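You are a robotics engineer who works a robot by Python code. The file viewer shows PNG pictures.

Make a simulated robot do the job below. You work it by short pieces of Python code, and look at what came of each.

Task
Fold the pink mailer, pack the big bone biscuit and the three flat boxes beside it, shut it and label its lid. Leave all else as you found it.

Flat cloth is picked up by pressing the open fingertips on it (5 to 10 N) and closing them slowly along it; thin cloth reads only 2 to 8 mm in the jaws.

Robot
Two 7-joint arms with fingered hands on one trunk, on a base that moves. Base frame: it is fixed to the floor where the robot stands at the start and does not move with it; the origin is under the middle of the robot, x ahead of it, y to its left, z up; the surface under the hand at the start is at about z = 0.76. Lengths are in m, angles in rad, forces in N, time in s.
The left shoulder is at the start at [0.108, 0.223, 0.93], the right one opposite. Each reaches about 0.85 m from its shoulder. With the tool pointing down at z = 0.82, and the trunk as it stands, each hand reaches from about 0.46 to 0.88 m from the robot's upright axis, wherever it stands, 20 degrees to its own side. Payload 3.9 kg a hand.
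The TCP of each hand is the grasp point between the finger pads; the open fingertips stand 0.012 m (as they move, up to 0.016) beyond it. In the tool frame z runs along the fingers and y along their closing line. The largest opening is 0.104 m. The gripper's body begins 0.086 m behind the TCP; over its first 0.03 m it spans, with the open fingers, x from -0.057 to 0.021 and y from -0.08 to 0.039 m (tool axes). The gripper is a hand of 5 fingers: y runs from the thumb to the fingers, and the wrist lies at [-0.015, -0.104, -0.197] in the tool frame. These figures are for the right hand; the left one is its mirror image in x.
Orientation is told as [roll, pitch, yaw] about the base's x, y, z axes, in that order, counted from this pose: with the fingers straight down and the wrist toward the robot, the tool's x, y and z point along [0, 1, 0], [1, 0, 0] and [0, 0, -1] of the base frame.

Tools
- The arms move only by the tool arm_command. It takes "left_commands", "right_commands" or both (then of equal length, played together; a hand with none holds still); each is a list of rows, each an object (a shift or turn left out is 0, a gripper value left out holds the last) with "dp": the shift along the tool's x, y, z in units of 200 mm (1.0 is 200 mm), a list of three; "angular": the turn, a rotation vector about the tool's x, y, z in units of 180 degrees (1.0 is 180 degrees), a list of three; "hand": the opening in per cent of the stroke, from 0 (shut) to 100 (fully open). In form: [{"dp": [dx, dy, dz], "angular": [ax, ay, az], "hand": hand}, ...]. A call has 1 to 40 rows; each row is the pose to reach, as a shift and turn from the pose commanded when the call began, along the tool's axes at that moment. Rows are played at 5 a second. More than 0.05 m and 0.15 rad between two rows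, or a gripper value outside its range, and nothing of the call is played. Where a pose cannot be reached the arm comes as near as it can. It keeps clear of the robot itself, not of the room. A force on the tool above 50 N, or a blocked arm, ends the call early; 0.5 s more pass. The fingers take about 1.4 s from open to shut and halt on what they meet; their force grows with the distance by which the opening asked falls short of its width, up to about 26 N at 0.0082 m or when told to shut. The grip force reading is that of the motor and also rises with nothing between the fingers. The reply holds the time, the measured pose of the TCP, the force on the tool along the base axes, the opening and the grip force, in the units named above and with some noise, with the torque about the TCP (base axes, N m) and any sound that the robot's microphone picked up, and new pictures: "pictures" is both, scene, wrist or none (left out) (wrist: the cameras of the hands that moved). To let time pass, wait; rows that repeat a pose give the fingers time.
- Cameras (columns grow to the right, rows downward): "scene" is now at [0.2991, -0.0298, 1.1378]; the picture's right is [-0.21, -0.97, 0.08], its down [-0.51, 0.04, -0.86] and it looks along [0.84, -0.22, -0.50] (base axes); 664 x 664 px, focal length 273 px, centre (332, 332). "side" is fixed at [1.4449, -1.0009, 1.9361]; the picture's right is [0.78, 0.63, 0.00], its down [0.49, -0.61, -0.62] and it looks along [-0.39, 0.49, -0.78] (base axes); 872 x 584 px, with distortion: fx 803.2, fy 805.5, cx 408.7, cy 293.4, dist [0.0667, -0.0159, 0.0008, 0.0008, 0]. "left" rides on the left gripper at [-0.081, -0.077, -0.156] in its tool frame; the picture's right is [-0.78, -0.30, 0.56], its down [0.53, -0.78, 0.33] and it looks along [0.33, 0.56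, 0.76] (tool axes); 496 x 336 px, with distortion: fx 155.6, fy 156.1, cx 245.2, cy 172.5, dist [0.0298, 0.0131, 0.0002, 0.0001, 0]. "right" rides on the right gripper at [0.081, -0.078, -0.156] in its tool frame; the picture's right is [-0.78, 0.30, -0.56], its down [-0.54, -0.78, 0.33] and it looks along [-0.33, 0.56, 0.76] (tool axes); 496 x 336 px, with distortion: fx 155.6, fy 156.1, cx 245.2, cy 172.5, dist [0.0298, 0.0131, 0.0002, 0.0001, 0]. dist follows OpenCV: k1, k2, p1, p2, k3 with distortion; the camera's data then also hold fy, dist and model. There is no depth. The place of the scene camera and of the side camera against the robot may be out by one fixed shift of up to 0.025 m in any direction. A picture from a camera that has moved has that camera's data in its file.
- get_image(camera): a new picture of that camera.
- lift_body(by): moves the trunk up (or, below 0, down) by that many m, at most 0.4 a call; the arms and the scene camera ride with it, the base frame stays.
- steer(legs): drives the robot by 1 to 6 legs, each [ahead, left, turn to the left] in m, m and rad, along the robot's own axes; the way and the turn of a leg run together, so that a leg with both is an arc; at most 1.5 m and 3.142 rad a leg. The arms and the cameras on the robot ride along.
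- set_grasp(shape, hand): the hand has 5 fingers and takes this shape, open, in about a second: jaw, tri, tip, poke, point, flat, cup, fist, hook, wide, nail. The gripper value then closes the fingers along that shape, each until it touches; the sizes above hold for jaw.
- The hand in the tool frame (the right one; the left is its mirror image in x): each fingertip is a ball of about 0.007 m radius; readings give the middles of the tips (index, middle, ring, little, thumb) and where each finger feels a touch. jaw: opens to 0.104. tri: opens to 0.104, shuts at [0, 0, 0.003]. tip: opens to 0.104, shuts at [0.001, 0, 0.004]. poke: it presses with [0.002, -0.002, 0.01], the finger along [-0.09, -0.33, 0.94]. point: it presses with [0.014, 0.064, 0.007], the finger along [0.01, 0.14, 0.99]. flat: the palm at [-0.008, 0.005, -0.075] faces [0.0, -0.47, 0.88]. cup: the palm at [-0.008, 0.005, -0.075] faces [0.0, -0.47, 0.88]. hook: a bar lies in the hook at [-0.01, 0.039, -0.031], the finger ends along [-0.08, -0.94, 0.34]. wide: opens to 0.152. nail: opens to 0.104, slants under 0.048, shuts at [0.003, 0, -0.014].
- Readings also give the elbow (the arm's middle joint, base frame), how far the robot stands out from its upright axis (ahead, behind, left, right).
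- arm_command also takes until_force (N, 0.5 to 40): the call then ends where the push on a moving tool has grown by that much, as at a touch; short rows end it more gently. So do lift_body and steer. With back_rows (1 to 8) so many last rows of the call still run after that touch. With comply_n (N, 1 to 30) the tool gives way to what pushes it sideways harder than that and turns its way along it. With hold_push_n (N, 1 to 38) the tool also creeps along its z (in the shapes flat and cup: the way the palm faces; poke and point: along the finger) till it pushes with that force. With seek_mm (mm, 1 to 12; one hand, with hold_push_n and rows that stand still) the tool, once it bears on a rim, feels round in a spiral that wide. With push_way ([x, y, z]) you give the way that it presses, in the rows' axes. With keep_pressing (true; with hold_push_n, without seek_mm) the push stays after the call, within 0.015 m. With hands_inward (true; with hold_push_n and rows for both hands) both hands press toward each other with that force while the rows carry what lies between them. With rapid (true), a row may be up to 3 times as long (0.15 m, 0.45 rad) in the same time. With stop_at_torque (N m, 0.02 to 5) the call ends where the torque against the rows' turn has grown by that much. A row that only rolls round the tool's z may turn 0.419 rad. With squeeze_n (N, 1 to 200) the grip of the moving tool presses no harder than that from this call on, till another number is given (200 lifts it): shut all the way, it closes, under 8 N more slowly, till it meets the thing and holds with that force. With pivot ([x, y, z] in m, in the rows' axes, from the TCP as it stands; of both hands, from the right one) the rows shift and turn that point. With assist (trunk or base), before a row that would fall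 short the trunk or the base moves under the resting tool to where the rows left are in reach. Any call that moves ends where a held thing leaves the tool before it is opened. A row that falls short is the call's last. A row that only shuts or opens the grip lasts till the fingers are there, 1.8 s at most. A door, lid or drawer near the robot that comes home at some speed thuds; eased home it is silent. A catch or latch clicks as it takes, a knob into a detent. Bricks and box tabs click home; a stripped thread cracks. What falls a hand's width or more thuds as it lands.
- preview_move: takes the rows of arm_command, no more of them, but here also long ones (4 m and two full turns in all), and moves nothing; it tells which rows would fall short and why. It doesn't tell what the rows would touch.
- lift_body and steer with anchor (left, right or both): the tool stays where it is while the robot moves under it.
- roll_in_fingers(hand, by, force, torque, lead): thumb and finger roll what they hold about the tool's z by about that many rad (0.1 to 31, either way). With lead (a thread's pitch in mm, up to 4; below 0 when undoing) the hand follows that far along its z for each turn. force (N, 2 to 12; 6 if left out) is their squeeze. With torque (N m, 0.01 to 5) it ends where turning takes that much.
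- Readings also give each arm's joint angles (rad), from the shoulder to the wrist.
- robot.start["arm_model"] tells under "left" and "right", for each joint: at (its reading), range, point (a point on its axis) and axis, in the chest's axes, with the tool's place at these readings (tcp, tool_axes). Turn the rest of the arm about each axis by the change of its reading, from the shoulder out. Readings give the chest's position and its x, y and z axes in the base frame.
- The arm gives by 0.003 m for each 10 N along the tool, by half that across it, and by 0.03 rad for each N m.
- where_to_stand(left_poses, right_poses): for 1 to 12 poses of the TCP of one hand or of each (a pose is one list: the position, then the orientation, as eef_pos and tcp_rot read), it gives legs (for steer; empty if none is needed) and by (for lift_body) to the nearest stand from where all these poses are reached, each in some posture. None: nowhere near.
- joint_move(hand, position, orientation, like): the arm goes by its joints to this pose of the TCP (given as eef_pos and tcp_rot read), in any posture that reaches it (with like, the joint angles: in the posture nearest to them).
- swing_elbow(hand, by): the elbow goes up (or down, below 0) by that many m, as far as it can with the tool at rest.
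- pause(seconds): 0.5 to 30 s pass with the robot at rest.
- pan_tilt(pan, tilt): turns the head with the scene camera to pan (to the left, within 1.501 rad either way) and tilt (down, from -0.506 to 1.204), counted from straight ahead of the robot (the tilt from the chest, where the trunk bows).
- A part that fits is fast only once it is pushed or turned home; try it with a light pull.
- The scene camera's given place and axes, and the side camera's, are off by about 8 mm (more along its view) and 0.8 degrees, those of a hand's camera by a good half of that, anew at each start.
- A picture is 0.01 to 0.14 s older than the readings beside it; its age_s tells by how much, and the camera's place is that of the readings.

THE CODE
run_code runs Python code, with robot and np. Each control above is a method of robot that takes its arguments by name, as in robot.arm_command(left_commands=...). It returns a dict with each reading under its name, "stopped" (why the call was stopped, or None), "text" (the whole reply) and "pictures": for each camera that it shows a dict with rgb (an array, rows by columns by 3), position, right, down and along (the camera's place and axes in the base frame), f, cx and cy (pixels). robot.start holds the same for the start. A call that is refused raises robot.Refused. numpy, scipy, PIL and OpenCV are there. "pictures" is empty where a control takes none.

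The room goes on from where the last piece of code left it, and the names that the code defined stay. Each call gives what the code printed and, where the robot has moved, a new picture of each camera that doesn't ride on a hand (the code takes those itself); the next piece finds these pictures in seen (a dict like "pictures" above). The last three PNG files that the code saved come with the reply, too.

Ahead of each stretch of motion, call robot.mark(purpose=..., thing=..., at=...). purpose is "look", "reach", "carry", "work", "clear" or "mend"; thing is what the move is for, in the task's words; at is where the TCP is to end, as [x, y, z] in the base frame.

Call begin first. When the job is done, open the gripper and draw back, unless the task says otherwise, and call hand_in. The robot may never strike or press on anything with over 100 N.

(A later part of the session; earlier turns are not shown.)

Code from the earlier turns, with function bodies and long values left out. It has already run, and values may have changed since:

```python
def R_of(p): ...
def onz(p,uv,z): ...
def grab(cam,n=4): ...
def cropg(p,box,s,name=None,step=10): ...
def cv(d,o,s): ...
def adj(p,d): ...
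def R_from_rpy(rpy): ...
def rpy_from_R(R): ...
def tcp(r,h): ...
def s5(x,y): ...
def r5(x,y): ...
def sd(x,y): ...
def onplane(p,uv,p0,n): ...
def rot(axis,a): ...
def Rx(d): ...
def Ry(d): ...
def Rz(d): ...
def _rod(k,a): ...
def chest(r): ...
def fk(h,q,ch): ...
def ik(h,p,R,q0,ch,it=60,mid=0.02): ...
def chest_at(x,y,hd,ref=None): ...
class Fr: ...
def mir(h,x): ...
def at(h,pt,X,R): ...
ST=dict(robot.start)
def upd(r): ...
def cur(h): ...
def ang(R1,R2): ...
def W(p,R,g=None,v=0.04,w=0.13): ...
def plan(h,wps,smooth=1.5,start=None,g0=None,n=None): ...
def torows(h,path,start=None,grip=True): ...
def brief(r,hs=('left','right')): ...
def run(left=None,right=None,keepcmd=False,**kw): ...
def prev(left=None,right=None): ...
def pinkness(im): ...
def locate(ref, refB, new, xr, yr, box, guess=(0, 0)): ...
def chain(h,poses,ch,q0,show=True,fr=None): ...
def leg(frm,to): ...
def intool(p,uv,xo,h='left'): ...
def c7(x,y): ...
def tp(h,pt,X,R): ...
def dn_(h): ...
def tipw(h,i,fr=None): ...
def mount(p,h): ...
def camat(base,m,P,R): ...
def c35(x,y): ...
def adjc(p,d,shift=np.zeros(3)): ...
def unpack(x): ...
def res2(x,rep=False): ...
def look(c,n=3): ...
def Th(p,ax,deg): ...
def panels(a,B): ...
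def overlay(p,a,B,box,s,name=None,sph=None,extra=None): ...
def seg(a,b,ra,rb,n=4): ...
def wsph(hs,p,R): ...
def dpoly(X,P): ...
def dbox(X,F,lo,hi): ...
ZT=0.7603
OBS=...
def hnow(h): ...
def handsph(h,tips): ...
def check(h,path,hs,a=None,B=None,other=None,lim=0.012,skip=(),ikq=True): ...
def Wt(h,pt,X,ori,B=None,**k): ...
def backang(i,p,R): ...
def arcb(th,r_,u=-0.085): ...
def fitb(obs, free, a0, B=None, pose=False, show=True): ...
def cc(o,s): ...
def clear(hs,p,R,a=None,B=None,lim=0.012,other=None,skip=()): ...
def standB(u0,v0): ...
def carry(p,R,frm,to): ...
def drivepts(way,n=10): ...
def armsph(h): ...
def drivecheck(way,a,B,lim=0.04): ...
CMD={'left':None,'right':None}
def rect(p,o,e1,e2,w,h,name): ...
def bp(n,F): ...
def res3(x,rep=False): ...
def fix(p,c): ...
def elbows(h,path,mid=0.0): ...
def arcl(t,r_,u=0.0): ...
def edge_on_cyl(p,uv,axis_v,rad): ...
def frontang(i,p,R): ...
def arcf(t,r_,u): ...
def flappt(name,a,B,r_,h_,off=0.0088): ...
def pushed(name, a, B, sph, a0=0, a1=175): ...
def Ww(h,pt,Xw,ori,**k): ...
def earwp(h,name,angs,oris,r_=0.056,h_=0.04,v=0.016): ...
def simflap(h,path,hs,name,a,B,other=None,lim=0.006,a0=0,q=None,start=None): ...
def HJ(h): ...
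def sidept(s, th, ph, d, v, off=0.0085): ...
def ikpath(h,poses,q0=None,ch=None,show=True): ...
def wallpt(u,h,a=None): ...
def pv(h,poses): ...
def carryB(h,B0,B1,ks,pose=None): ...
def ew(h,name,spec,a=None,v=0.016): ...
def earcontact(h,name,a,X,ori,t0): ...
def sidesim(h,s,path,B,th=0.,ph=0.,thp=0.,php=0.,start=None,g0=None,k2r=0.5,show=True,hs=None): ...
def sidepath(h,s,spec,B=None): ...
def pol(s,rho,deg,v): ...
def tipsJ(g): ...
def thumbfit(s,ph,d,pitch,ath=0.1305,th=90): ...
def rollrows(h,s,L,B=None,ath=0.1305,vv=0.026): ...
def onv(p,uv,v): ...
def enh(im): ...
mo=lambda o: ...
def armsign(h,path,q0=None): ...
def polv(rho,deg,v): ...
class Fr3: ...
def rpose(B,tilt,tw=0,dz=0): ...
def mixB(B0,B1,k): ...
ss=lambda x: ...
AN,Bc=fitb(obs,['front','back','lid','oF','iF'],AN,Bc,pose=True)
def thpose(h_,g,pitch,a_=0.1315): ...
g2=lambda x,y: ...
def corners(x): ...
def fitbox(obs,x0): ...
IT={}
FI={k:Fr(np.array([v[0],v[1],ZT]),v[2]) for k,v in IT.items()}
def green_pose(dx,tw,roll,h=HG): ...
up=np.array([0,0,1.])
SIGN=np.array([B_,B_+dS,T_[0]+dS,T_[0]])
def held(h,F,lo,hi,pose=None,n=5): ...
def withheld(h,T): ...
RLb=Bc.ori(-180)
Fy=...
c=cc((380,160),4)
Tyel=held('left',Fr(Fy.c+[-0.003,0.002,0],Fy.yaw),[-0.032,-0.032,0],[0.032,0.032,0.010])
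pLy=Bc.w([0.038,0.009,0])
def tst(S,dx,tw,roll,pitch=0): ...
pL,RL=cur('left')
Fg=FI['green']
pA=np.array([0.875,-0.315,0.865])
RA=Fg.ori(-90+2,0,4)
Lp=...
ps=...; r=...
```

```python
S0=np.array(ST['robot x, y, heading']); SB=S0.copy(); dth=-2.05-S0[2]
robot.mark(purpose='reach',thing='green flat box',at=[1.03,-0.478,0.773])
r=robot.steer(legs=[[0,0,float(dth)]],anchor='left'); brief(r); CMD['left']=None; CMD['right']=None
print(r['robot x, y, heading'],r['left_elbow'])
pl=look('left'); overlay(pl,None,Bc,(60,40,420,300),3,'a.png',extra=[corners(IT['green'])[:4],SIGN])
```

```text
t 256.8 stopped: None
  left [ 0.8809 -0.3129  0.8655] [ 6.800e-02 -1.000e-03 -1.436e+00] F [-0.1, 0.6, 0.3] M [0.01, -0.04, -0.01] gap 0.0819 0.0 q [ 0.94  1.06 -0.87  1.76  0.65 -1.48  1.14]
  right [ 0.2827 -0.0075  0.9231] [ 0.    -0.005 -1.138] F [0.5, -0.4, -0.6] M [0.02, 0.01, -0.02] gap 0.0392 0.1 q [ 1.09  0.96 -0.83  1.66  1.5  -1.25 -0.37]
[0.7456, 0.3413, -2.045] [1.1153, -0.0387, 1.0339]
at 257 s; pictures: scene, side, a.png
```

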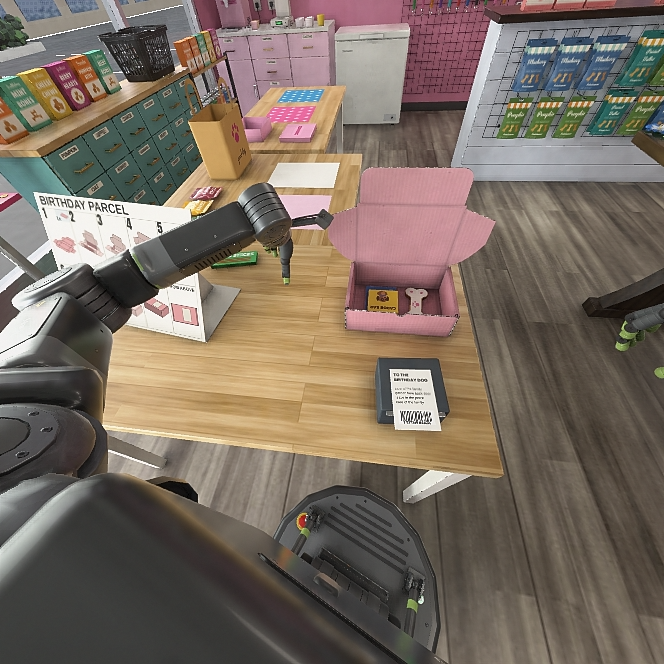

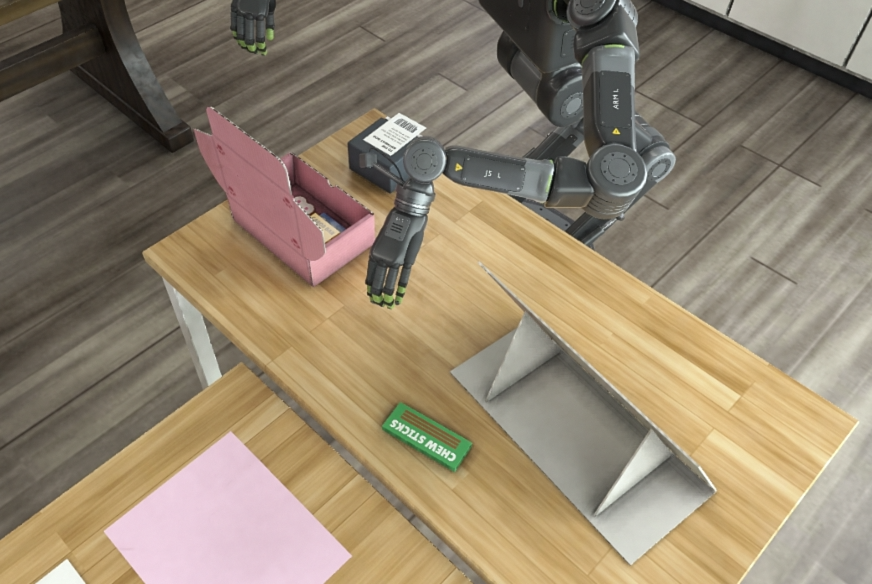

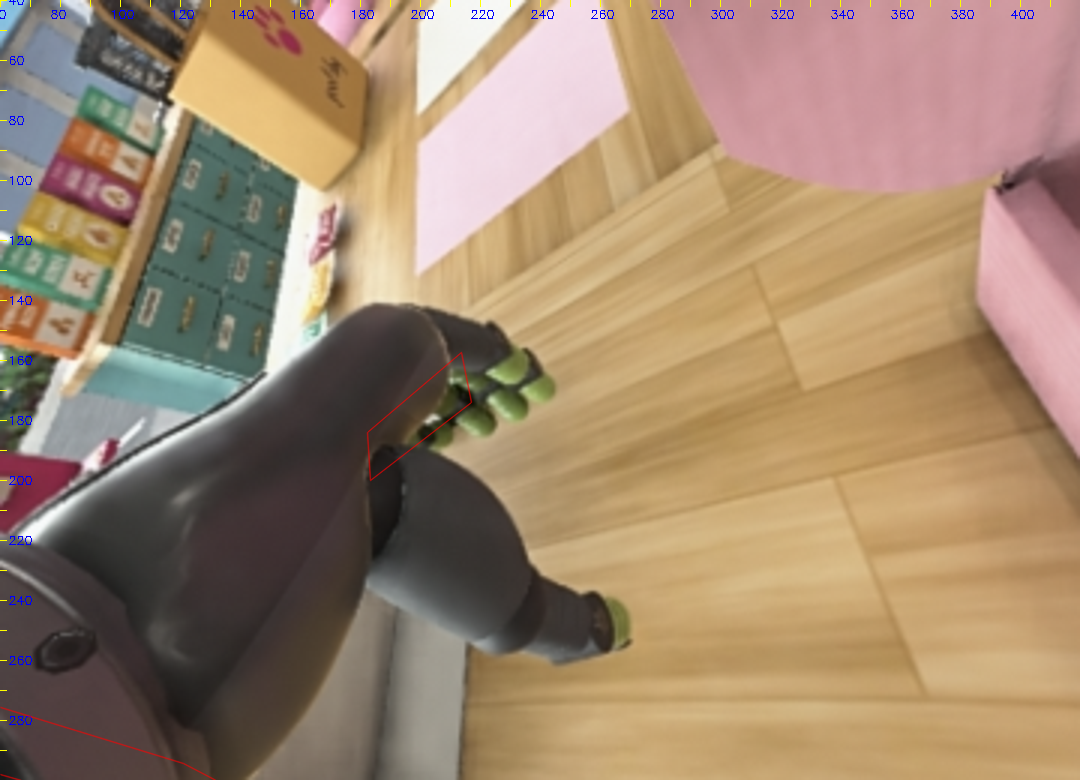

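```python
def armclr(h,path,mid=0.02,show=True):
    q=np.array(ST[h+'_joint angles']); out=[]
    for p,R,g in path:
        q,e,an,P=ik(h,p,R,q,chest(ST),12,mid); arm=np.array(seg(P[3],P[5],0.05,0.045,14)); Sx=wsph(HJ(h)(g),p,R)
        out.append((int(1000*(dpoly(arm[:,:3],SIGN)-arm[:,3]).min()),int(1000*(dpoly(Sx[:,:3],SIGN)-Sx[:,3]).min()),round(e,3)))
    print(out,np.round(q,2),np.round(P[3],3),np.round(P[5],3))
for dx,tw,roll in ((-0.052,14,12),(-0.052,12,13),(-0.052,16,14)):
    RG=Fg.ori(-90+tw,1.5,roll); pG=Fg.w([dx,0,0.0125])
    Lp=plan('left',[W([0.925,-0.43,0.835],RG,85,v=0.04),W(pG+[-0.04,0.004,0.028],RG,v=0.035),W(pG+[-0.005,0,0.008],RG,v=0.02),W(pG,RG,v=0.012)],smooth=1.5)
    armclr('left',Lp); armclr('left',Lp,0.0); pv('left',[(p,R) for p,R,g in Lp])
    print(np.round(Fg.l(pG+mir('left',tipsJ(85))@RG.T),4))
```

```text
[(123, 122, np.float64(0.0)), (106, 123, np.float64(0.0)), (92, 125, np.float64(0.0)), (82, 121, np.float64(0.0)), (67, 106, np.float64(0.0)), (50, 90, np.float64(0.0)), (38, 79, np.float64(0.0)), (28, 70, np.float64(0.0)), (23, 67, np.float64(0.0)), (22, 67, np.float64(0.0))] [ 1.18  0.7  -0.96  0.47  0.56 -0.94  0.69] [ 1.004 -0.088  1.029] [ 0.969 -0.383  0.966]
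[(123, 122, np.float64(0.0)), (106, 123, np.float64(0.0)), (92, 125, np.float64(0.0)), (83, 121, np.float64(0.0)), (67, 106, np.float64(0.0)), (51, 90, np.float64(0.0)), (39, 79, np.float64(0.0)), (29, 70, np.float64(0.0)), (23, 67, np.float64(0.0)), (22, 67, np.float64(0.0))] [ 1.17  0.69 -0.93  0.47  0.54 -0.94  0.68] [ 1.003 -0.088  1.027] [ 0.969 -0.383  0.966]
    every row is in reach
[[-0.0449 -0.0511  0.0095]
 [-0.0286 -0.047   0.0122]
 [-0.0132 -0.0441  0.0196]
 [-0.0032 -0.0388  0.0402]
 [-0.0639  0.0508  0.0091]]
[(123, 122, np.float64(0.0)), (106, 123, np.float64(0.0)), (92, 125, np.float64(0.0)), (82, 121, np.float64(0.0)), (67, 105, np.float64(0.0)), (50, 89, np.float64(0.0)), (38, 78, np.float64(0.0)), (28, 70, np.float64(0.0)), (22, 67, np.float64(0.0)), (21, 67, np.float64(0.0))] [ 1.17  0.71 -0.97  0.49  0.56 -0.93  0.66] [ 1.006 -0.087  1.028] [ 0.969 -0.382  0.966]
[(123, 122, np.float64(0.0)), (106, 123, np.float64(0.0)), (92, 125, np.float64(0.0)), (82, 121, np.float64(0.0)), (67, 105, np.float64(0.0)), (51, 89, np.float64(0.0)), (38, 78, np.float64(0.0)), (28, 70, np.float64(0.0)), (22, 67, np.float64(0.0)), (21, 67, np.float64(0.0))] [ 1.16  0.7  -0.94  0.49  0.54 -0.94  0.65] [ 1.006 -0.087  1.027] [ 0.969 -0.382  0.966]
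    every row is in reach
[[-0.0467 -0.0513  0.0094]
 [-0.0303 -0.0478  0.0124]
 [-0.0149 -0.0455  0.0201]
 [-0.0051 -0.0406  0.0409]
 [-0.0621  0.0512  0.0091]]
[(123, 123, np.float64(0.0)), (107, 125, np.float64(0.0)), (95, 132, np.float64(0.0)), (87, 131, np.float64(0.0)), (74, 116, np.float64(0.0)), (59, 100, np.float64(0.0)), (48, 89, np.float64(0.0)), (39, 80, np.float64(0.0)), (34, 77, np.float64(0.0)), (33, 77, np.float64(0.0))] [ 1.21  0.65 -0.98  0.38  0.52 -0.95  0.7 ] [ 0.986 -0.093  1.033] [ 0.96  -0.387  0.965]
[(123, 123, np.float64(0.0)), (107, 125, np.float64(0.0)), (95, 132, np.float64(0.0)), (88, 131, np.float64(0.0)), (75, 116, np.float64(0.0)), (60, 100, np.float64(0.0)), (49, 89, np.float64(0.0)), (39, 80, np.float64(0.0)), (34, 77, np.float64(0.0)), (34, 77, np.float64(0.0))] [ 1.21  0.64 -0.95  0.38  0.5  -0.95  0.69] [ 0.985 -0.093  1.032] [ 0.96  -0.387  0.965]
    every row is in reach
[[-0.043  -0.0508  0.0093]
 [-0.027  -0.0462  0.0126]
 [-0.012  -0.0428  0.0206]
 [-0.0029 -0.0374  0.0415]
 [-0.0656  0.0503  0.0091]]
at 257 s; pictures: scene, side
```

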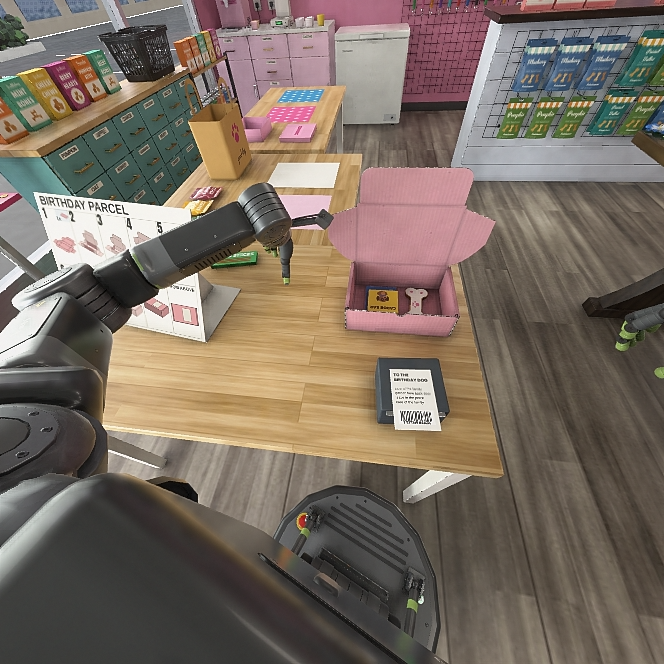

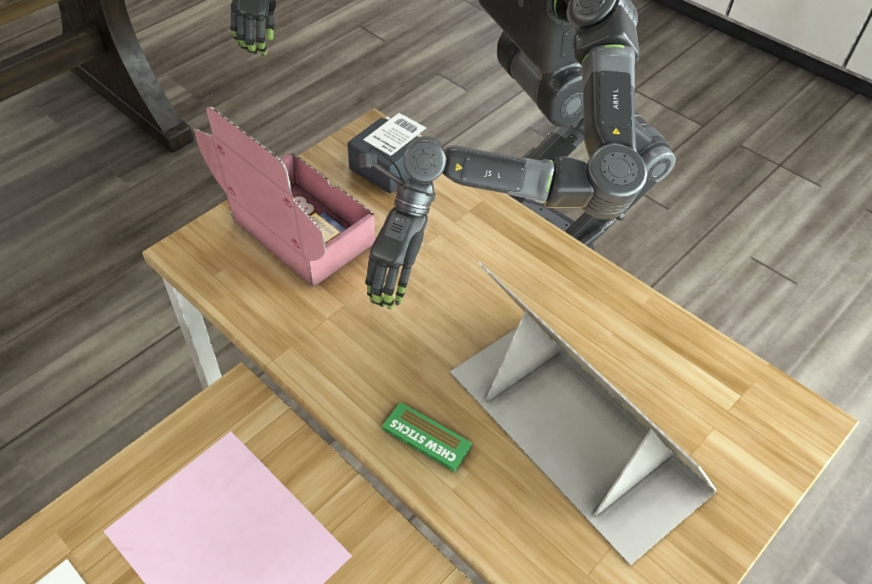

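```python
RG=Fg.ori(-90+14,1.0,14); pG=Fg.w([-0.051,0,0.0125])
Lp=plan('left',[W([0.925,-0.43,0.835],RG,80,v=0.04),W(pG+[-0.028,0.002,0.026],RG,v=0.032)],smooth=1.5)
check('left',Lp,HJ('left'),AN,Bc,lim=0.012)
r=run(left=Lp,keepcmd=True); print(r['left_elbow'])
armclr('left',[(*tcp(ST,'left'),80),(pG,RG,80)])
pl=look('left'); pd=look('side'); overlay(pl,None,Bc,(120,80,360,300),4.2,'a.png',extra=[corners(IT['green'])[:4]])
cropg(pd,(330,170,600,490),3,'b.png')
```

```text
left 3 {'wF': ('cam', -1)}
    left 8 rows, end q [ 1.21  0.69 -0.99  0.57  0.53 -1.07  0.73] elbow [ 1.   -0.09  1.04]
t 258.9 stopped: None
  left [ 1.0023 -0.4758  0.7974] [ 0.243 -0.012 -1.237] F [0.6, 0.1, 0.5] M [-0.02, -0.05, 0.0] gap 0.0819 0.0 q [ 1.18  0.7  -0.91  0.6   0.48 -1.09  0.72]
  | left joints allow a turn about the tool's z of: [0.698, -0.349]
[1.0021, -0.0891, 1.0324]
[(43, 84, np.float64(0.0)), (28, 73, np.float64(0.0))] [ 1.18  0.66 -0.91  0.43  0.49 -0.96  0.66] [ 0.994 -0.091  1.028] [ 0.964 -0.387  0.966]
at 259 s; pictures: scene, side, a.png, b.png
```

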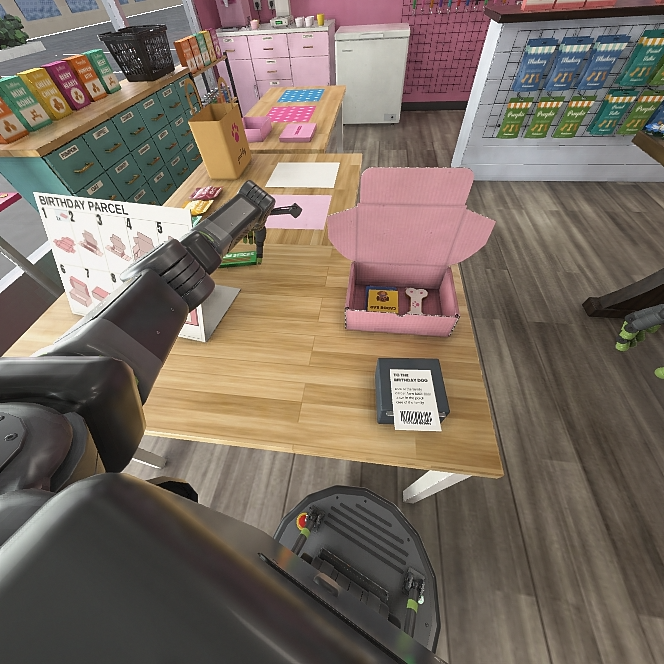

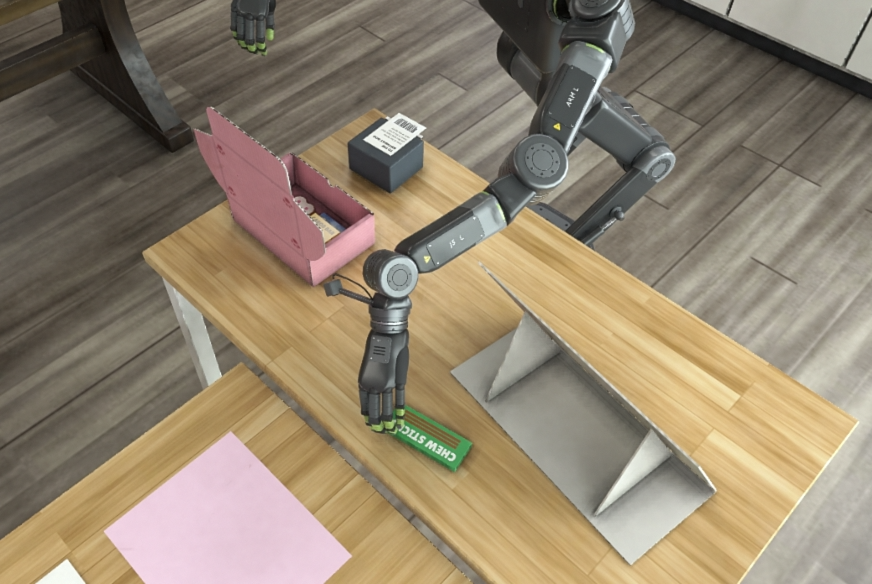

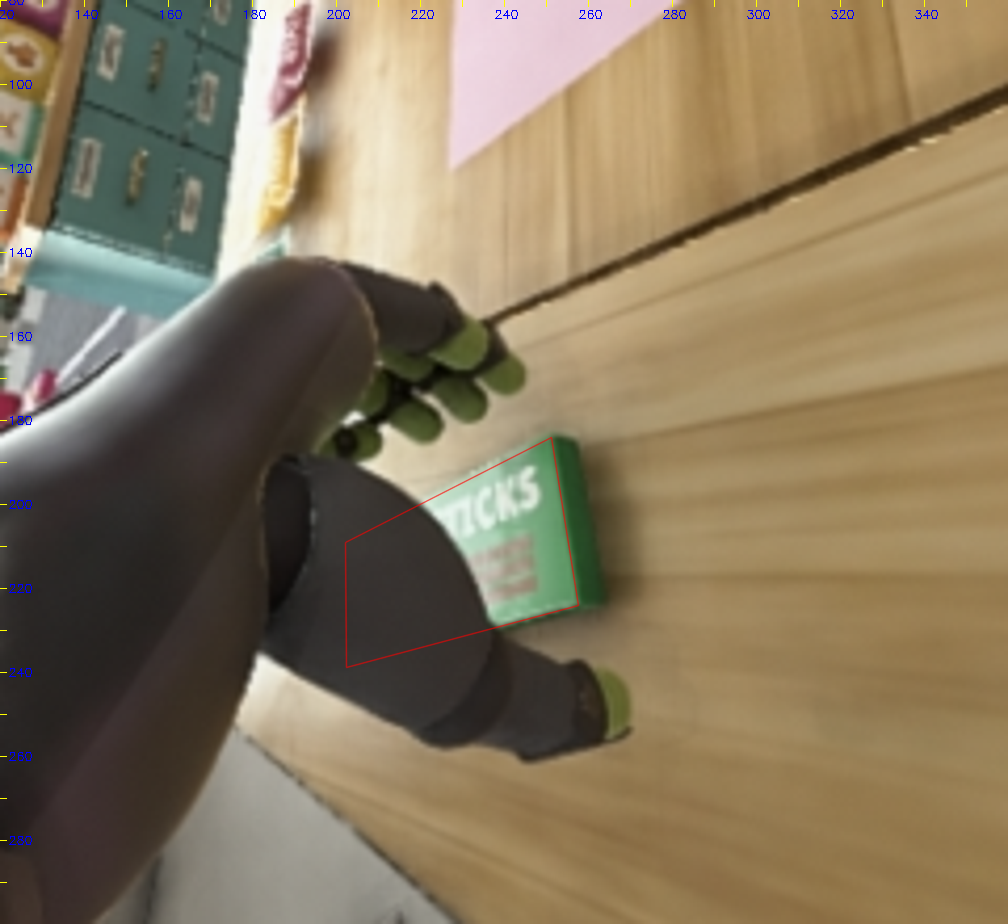

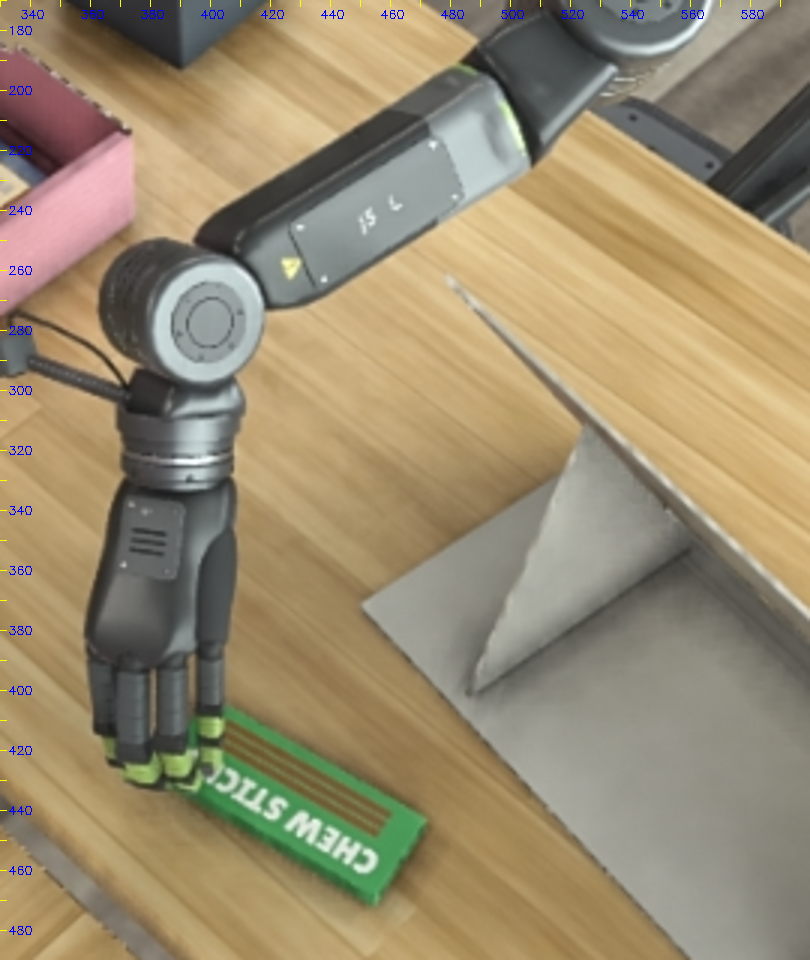

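```python
print(np.round(Fg.l(pG+mir('left',tipsJ(52))@RG.T),4))
Lp=plan('left',[W(pG+[-0.004,0,0.008],RG,72,v=0.018),W(pG+up*0.0008,RG,68,v=0.01)],smooth=1.0); Lp+=[(Lp[-1][0],RG,0.)]
r=run(left=Lp,keepcmd=True,squeeze_n=14); print(r['left_elbow'],r['left_fingertips'])
pl=look('left'); pd=look('side'); ps=look('scene'); overlay(pl,None,Bc,(120,80,360,300),4.2,'a.png',extra=[corners(IT['green'])[:4]])
overlay(pd,AN,Bc,(180,90,600,490),2.5,'b.png',extra=[corners(IT['green'])[:4]]); overlay(ps,AN,Bc,(310,150,520,350),5,'c.png')
```

```text
[[-0.0477 -0.0343  0.0082]
 [-0.0316 -0.0303  0.0119]
 [-0.0168 -0.0276  0.0198]
 [-0.0065 -0.0241  0.0385]
 [-0.0587  0.0341  0.0095]]
t 262.0 stopped: None
  left [ 1.0298 -0.4787  0.7733] [ 0.241 -0.016 -1.238] F [-0.5, -1.0, 0.3] M [-0.01, -0.1, -0.06] gap 0.0492 14.1 q [ 1.18  0.68 -0.9   0.45  0.49 -0.96  0.66]
  | left_touch: [[-0.0049, 0.0261, 0.0038], [0.0117, 0.0283, 0.005], [0.0234, 0.0313, 0.0081], -, [-0.0014, -0.0298, 0.0027]]
  | left joints allow a turn about the tool's z of: [0.524, -0.175]
[0.9967, -0.086, 1.0317] [[-0.0058, 0.0308, 0.0037], [0.0115, 0.0336, 0.0043], [0.0278, 0.0305, -0.0001], [0.0432, 0.0262, -0.012], [-0.0002, -0.035, 0.0029]]
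at 262 s; pictures: scene, side, a.png, b.png, c.png
```

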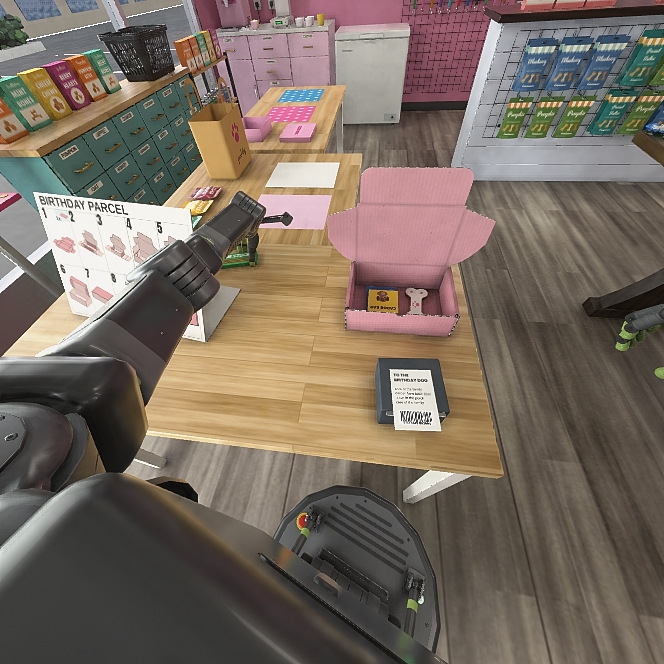

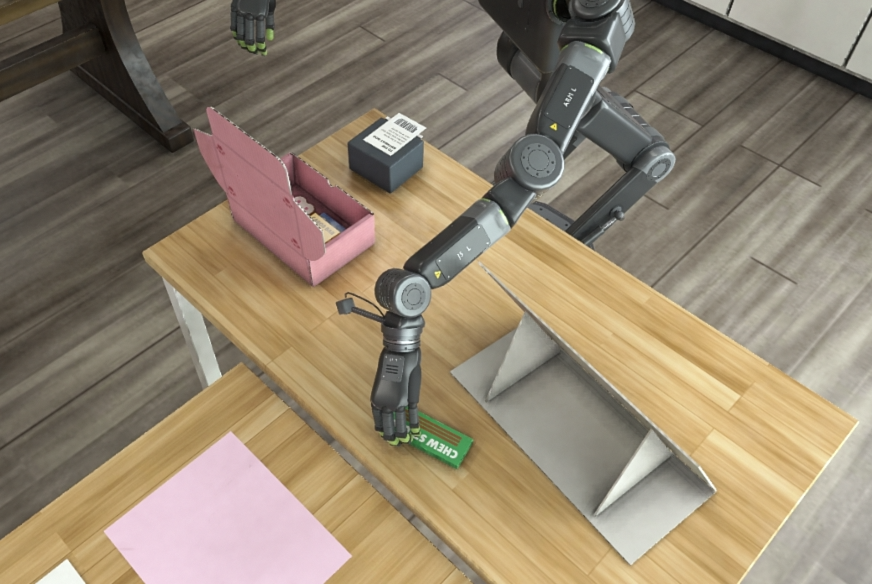

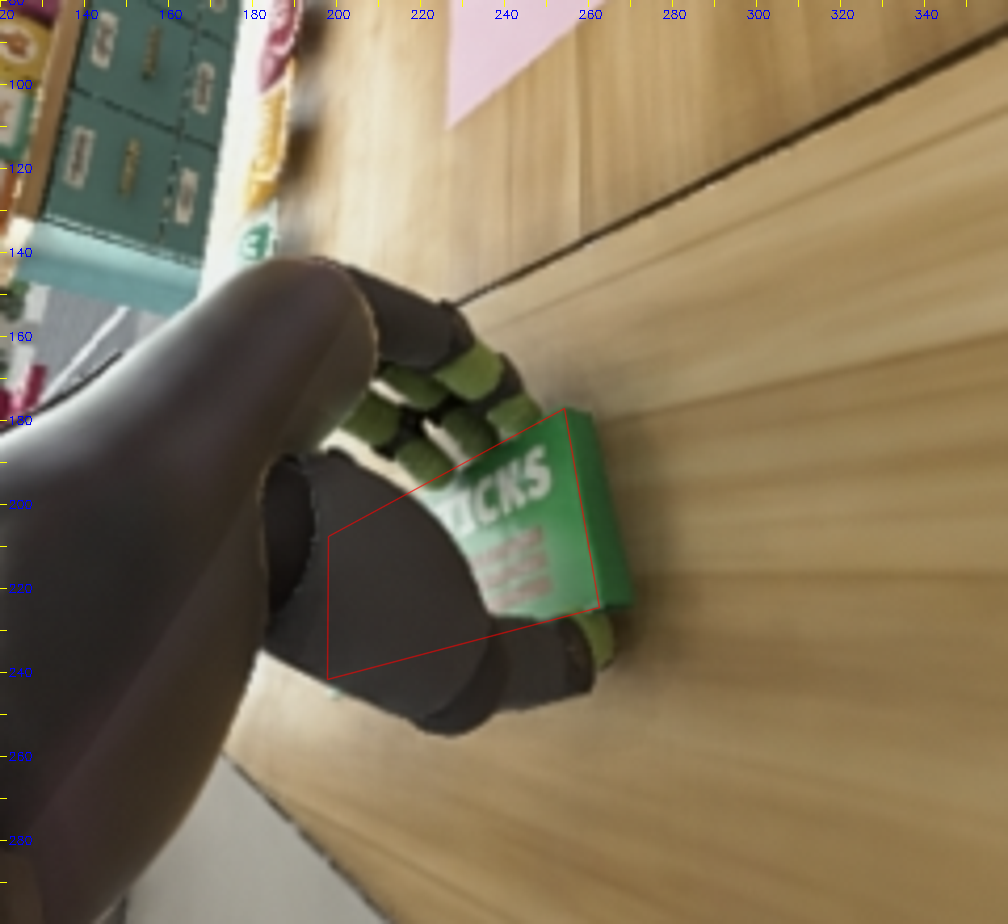

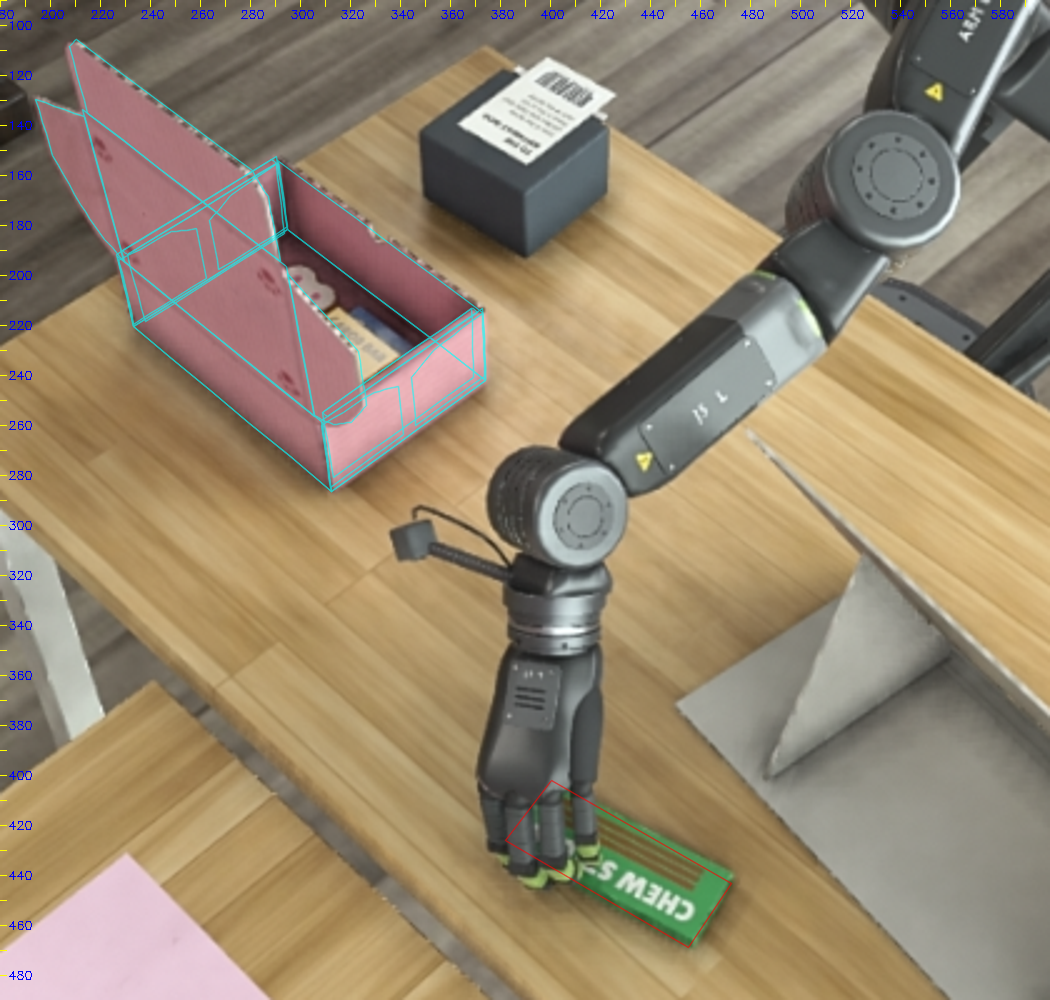

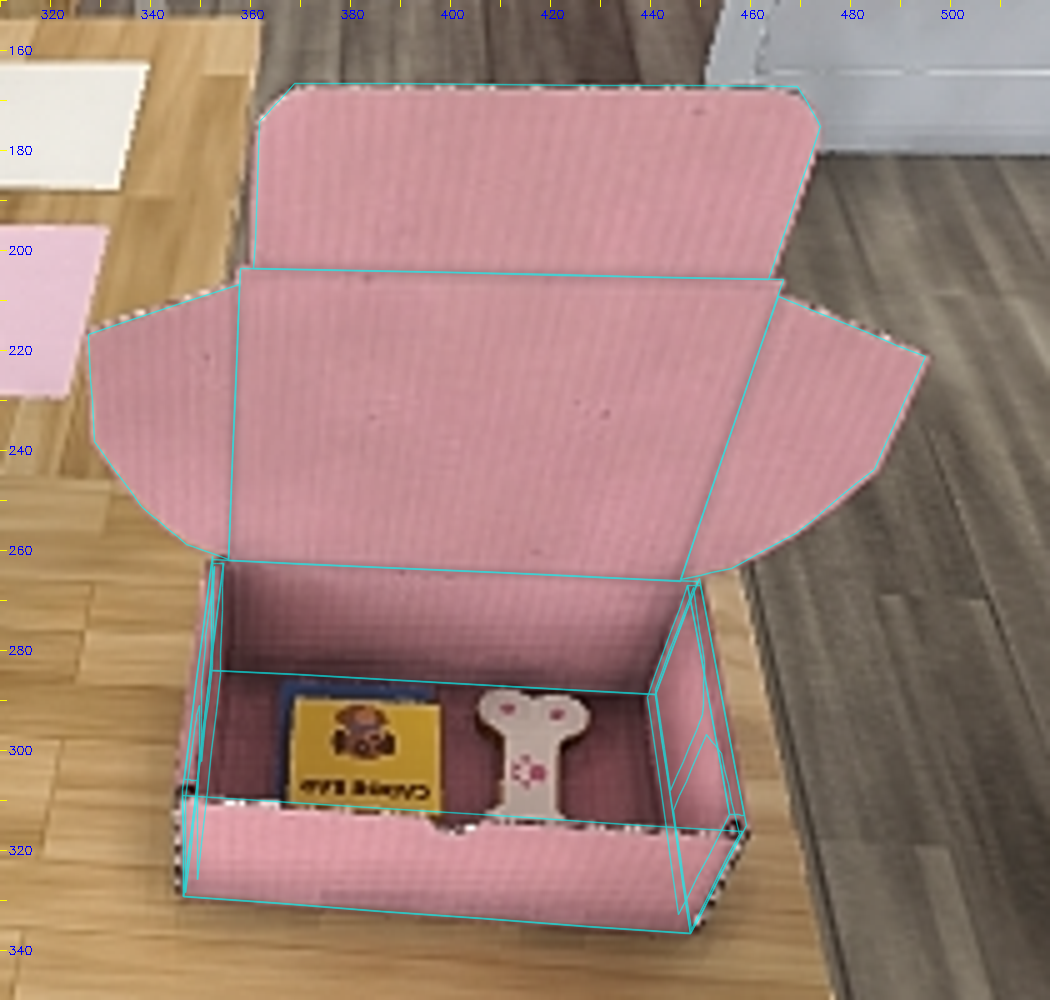

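```python
pL,RL=cur('left')
Tgr=held('left',Fr(Fg.c,Fg.yaw+0.02),[-0.064,-0.021,0],[0.064,0.021,0.012])
Lp=plan('left',[W(pL+[-0.008,0,0.015],RL,v=0.01),W(pL+[-0.05,0.015,0.045],RL,v=0.025),W([0.945,-0.385,0.85],RL,v=0.035)],smooth=1.5)
check('left',[(p,R,50) for p,R,g in Lp],withheld('left',Tgr),AN,Bc,lim=0.025); armclr('left',Lp)
robot.mark(purpose='carry',thing='green flat box',at=Bc.w([-0.026,0,0.037]).tolist())
r=run(left=Lp,keepcmd=True); print(r['left_fingertips'])
pl=look('left'); pd=look('side'); ps=look('scene')
p,R=tcp(ST,'left'); Cg=(corners(IT['green'])-pL)@RL
overlay(pl,None,Bc,(120,80,360,300),4.2,'a.png',extra=[p+Cg[:4]@R.T]); overlay(pd,None,Bc,(330,270,480,410),6,'b.png',extra=[p+Cg[:4]@R.T]); overlay(ps,None,Bc,(190,190,330,300),7,'c.png',extra=[p+Cg[:4]@R.T])
```

```text
left 0 {'table': ('item', 3)}
    left 1 {'table': ('item', 11)}
    left 2 {'table': ('item', 23)}
    left 5 {'wF': ('cam', 24)}
    left 6 {'wF': ('cam', 15)}
    left 7 {'wF': ('cam', 18)}
    left 8 rows, end q [ 1.05  0.91 -0.91  1.34  0.5  -1.53  1.01] elbow [ 1.07 -0.06  1.03]
[(28, 72, np.float64(0.0)), (29, 72, np.float64(0.0)), (34, 75, np.float64(0.0)), (45, 84, np.float64(0.0)), (54, 91, np.float64(0.0)), (65, 96, np.float64(0.0)), (80, 107, np.float64(0.0)), (85, 106, np.float64(0.0))] [ 1.05  0.91 -0.91  1.34  0.5  -1.53  1.01] [ 1.075 -0.064  1.027] [ 0.878 -0.294  1.043]
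t 264.1 stopped: None
  left [ 0.9446 -0.3831  0.8501] [ 0.241 -0.016 -1.236] F [-0.3, 0.2, -0.7] M [-0.04, 0.03, 0.0] gap 0.0487 14.2 q [ 1.04  0.92 -0.91  1.35  0.5  -1.52  1.01]
  | left_touch: [[-0.0051, 0.0262, 0.0049], [0.0117, 0.0291, 0.0055], -, -, [0.0, -0.0295, 0.0023]]
  | left joints allow a turn about the tool's z of: [1.745, -1.222]
[[-0.0058, 0.0308, 0.0037], [0.0115, 0.0336, 0.0043], [0.0267, 0.0239, -0.0006], [0.0432, 0.0262, -0.012], [0.001, -0.035, 0.0023]]
at 264 s; pictures: scene, side, a.png, b.png, c.png
```

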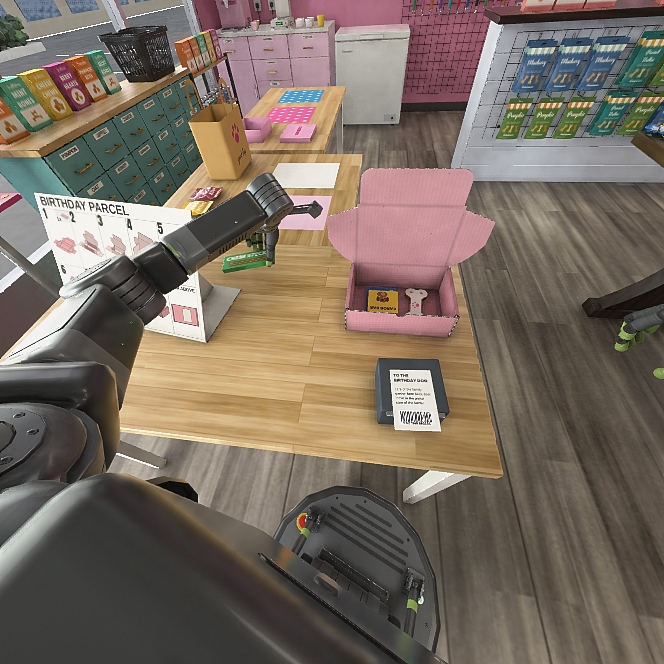

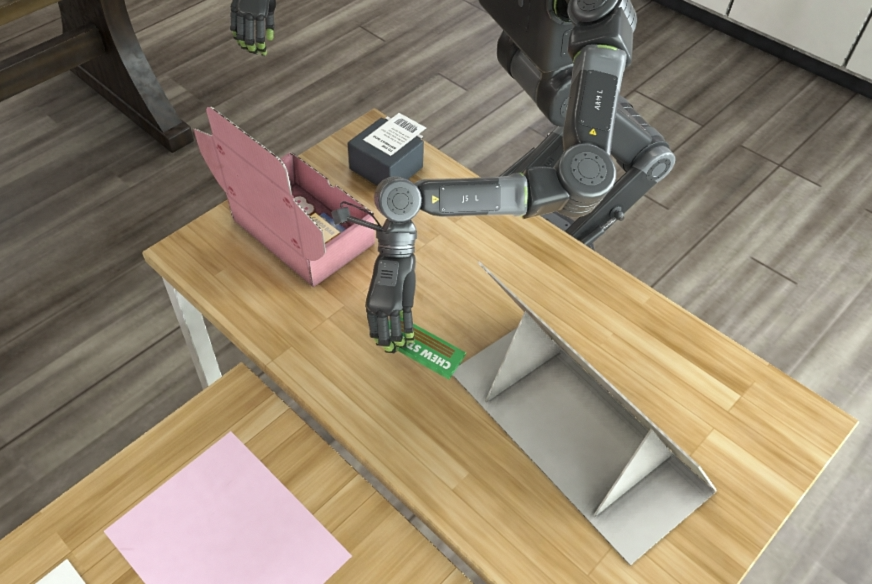

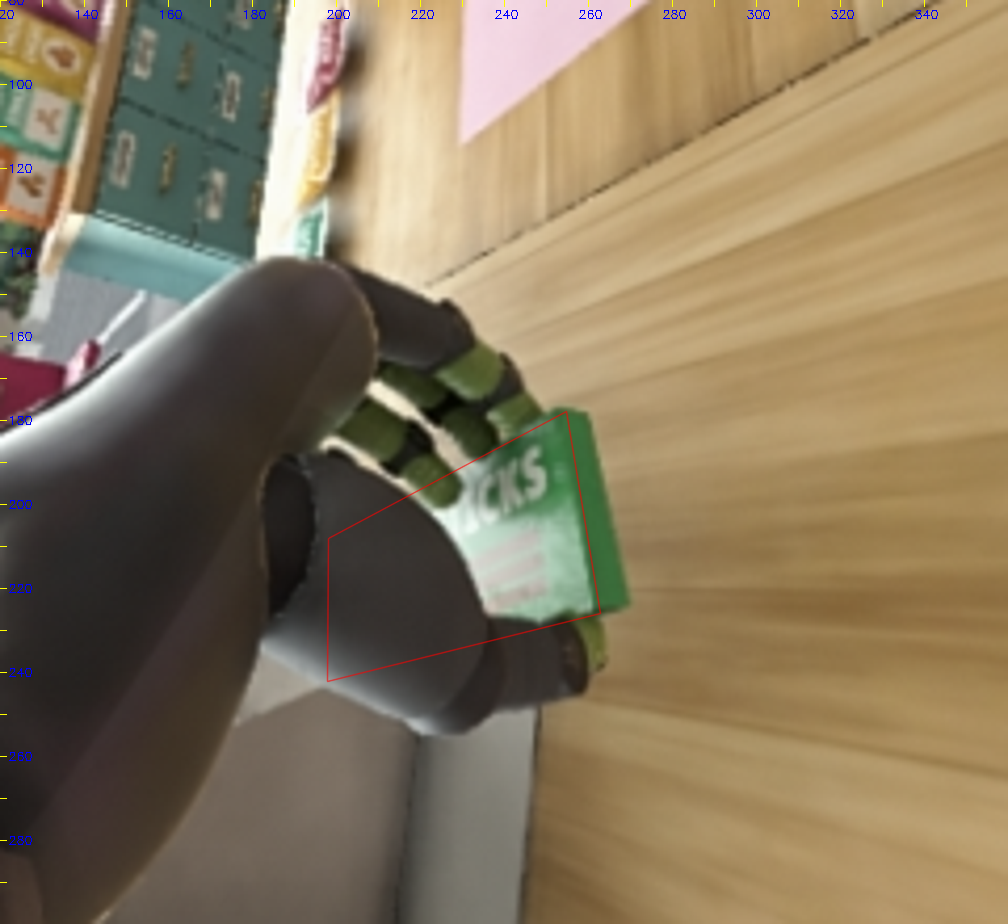

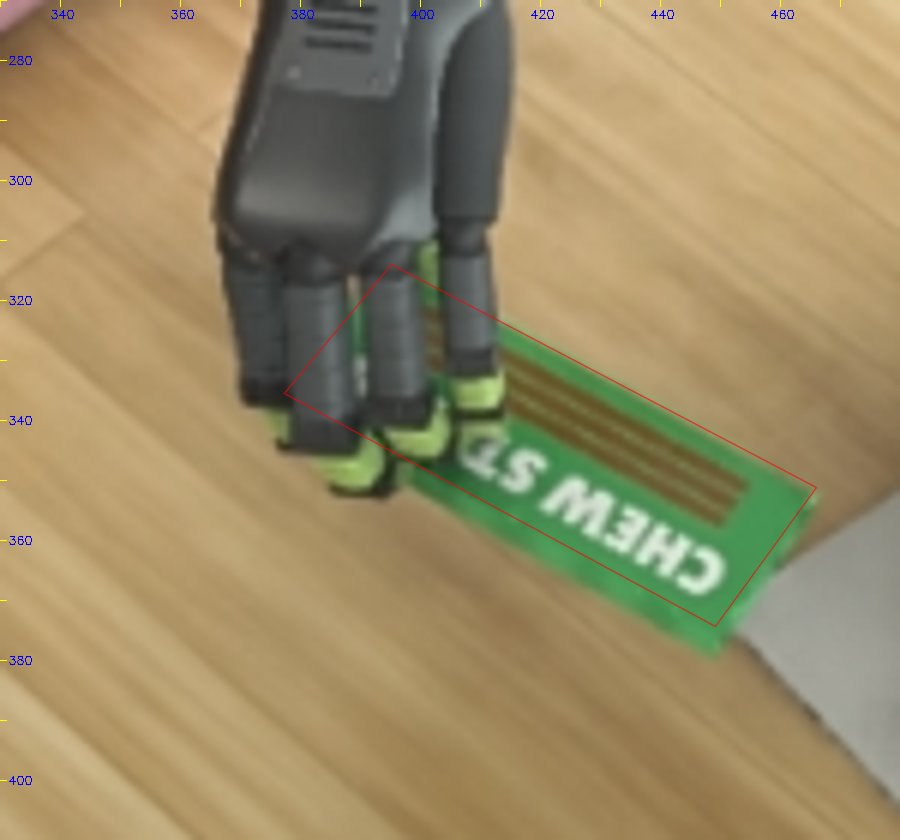

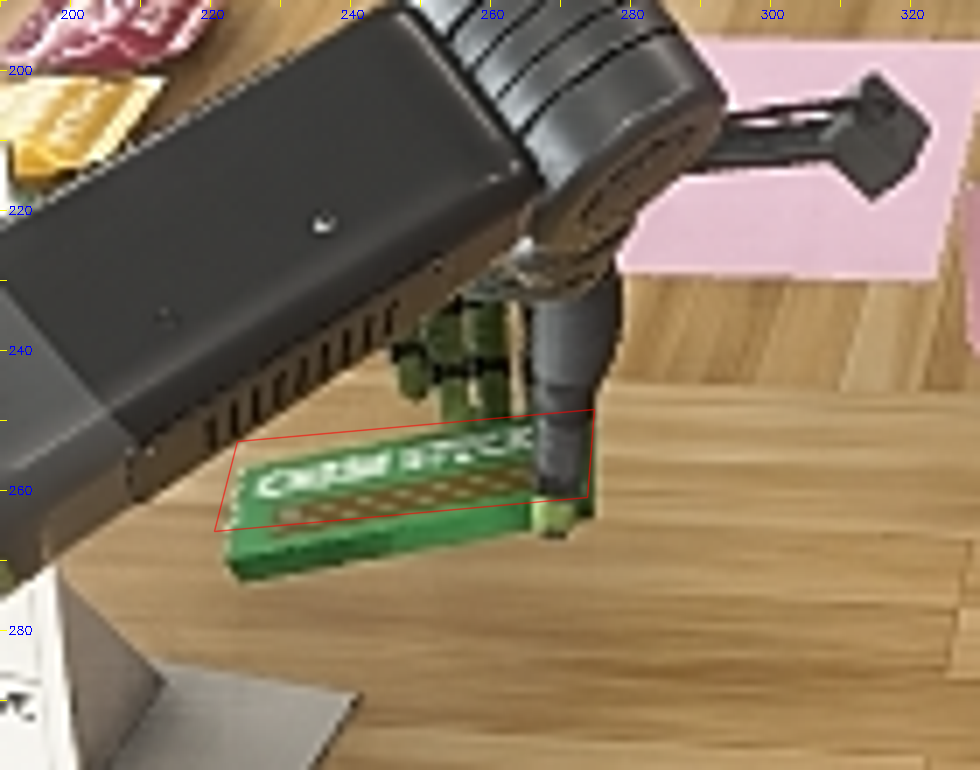

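```python
pL,RL=cur('left')
Rz_=lambda d: rot([0,0,1],np.radians(d))
# tilt the held model: far end down 4.5 deg about the closing axis
Tg2=Tgr.copy(); Tg2[:,:3]=Tgr[:,:3]@rot([0,1,0],np.radians(-4.5)).T
Sx=pL+Tg2[:,:3]@RL.T; print(np.round(Sx[[0,-1]],3))
RLg=rot(Bc.R[:,1],np.radians(-2))@Rz_(-12.6)@RL; pLg=Bc.w([-0.028,-0.002,0])
print(np.round(Bc.l(pLg+up*0.036+Tg2[[0,4,-5,-1],:3]@RLg.T),4))
Lp=plan('left',[W([0.925,-0.29,0.872],Rz_(-3)@RL,v=0.032),W([0.82,-0.215,0.895],Rz_(-8)@RL,v=0.04),W(Bc.w([0.02,0.025,0.13]),RLg,v=0.042),W(pLg+up*0.105,RLg,v=0.03),W(pLg+up*0.047,RLg,v=0.022)],smooth=1.5)
check('left',[(p,R,50) for p,R,g in Lp],withheld('left',Tg2),AN,Bc,lim=0.02); armclr('left',Lp)
print(clear(HJ('left')(66),pLg+up*0.035,RLg,AN,Bc,0.02))
r=prev(left=Lp)
```

```text
[[ 0.934 -0.409  0.844]
 [ 1.056 -0.352  0.834]]
[[-0.0412 -0.0242  0.0296]
 [-0.0414  0.0178  0.0289]
 [ 0.0867 -0.0237  0.0243]
 [ 0.0865  0.0183  0.0236]]
    left 13 {'sF': ('item', 18), 'iF': ('item', 18)}
    left 18 rows, end q [ 1.39  0.13 -1.6   1.03  0.7  -1.61  1.45] elbow [ 0.81 -0.08  1.06]
[(90, 104, np.float64(0.0)), (103, 98, np.float64(0.0)), (120, 90, np.float64(0.0)), (138, 93, np.float64(0.0)), (153, 114, np.float64(0.0)), (161, 143, np.float64(0.0)), (162, 175, np.float64(0.0)), (154, 211, np.float64(0.0)), (151, 250, np.float64(0.0)), (159, 289, np.float64(0.0)), (178, 329, np.float64(0.0)), (204, 368, np.float64(0.0)), (229, 398, np.float64(0.0)), (252, 422, np.float64(0.0)), (265, 435, np.float64(0.0)), (267, 439, np.float64(0.0)), (269, 442, np.float64(0.0)), (270, 443, np.float64(0.0))] [ 1.39  0.13 -1.6   1.03  0.7  -1.61  1.45] [ 0.814 -0.08   1.057] [ 0.525 -0.155  1.001]
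{'back': ('idx1', 20)}
18 rows: every row is in reach
left fingertips at the last pose, as now bent (base frame): [[0.575, -0.29, 0.806], [0.592, -0.292, 0.81], [0.605, -0.28, 0.818], [0.617, -0.281, 0.834], [0.574, -0.225, 0.807]]
at 264 s; pictures: scene, side
```

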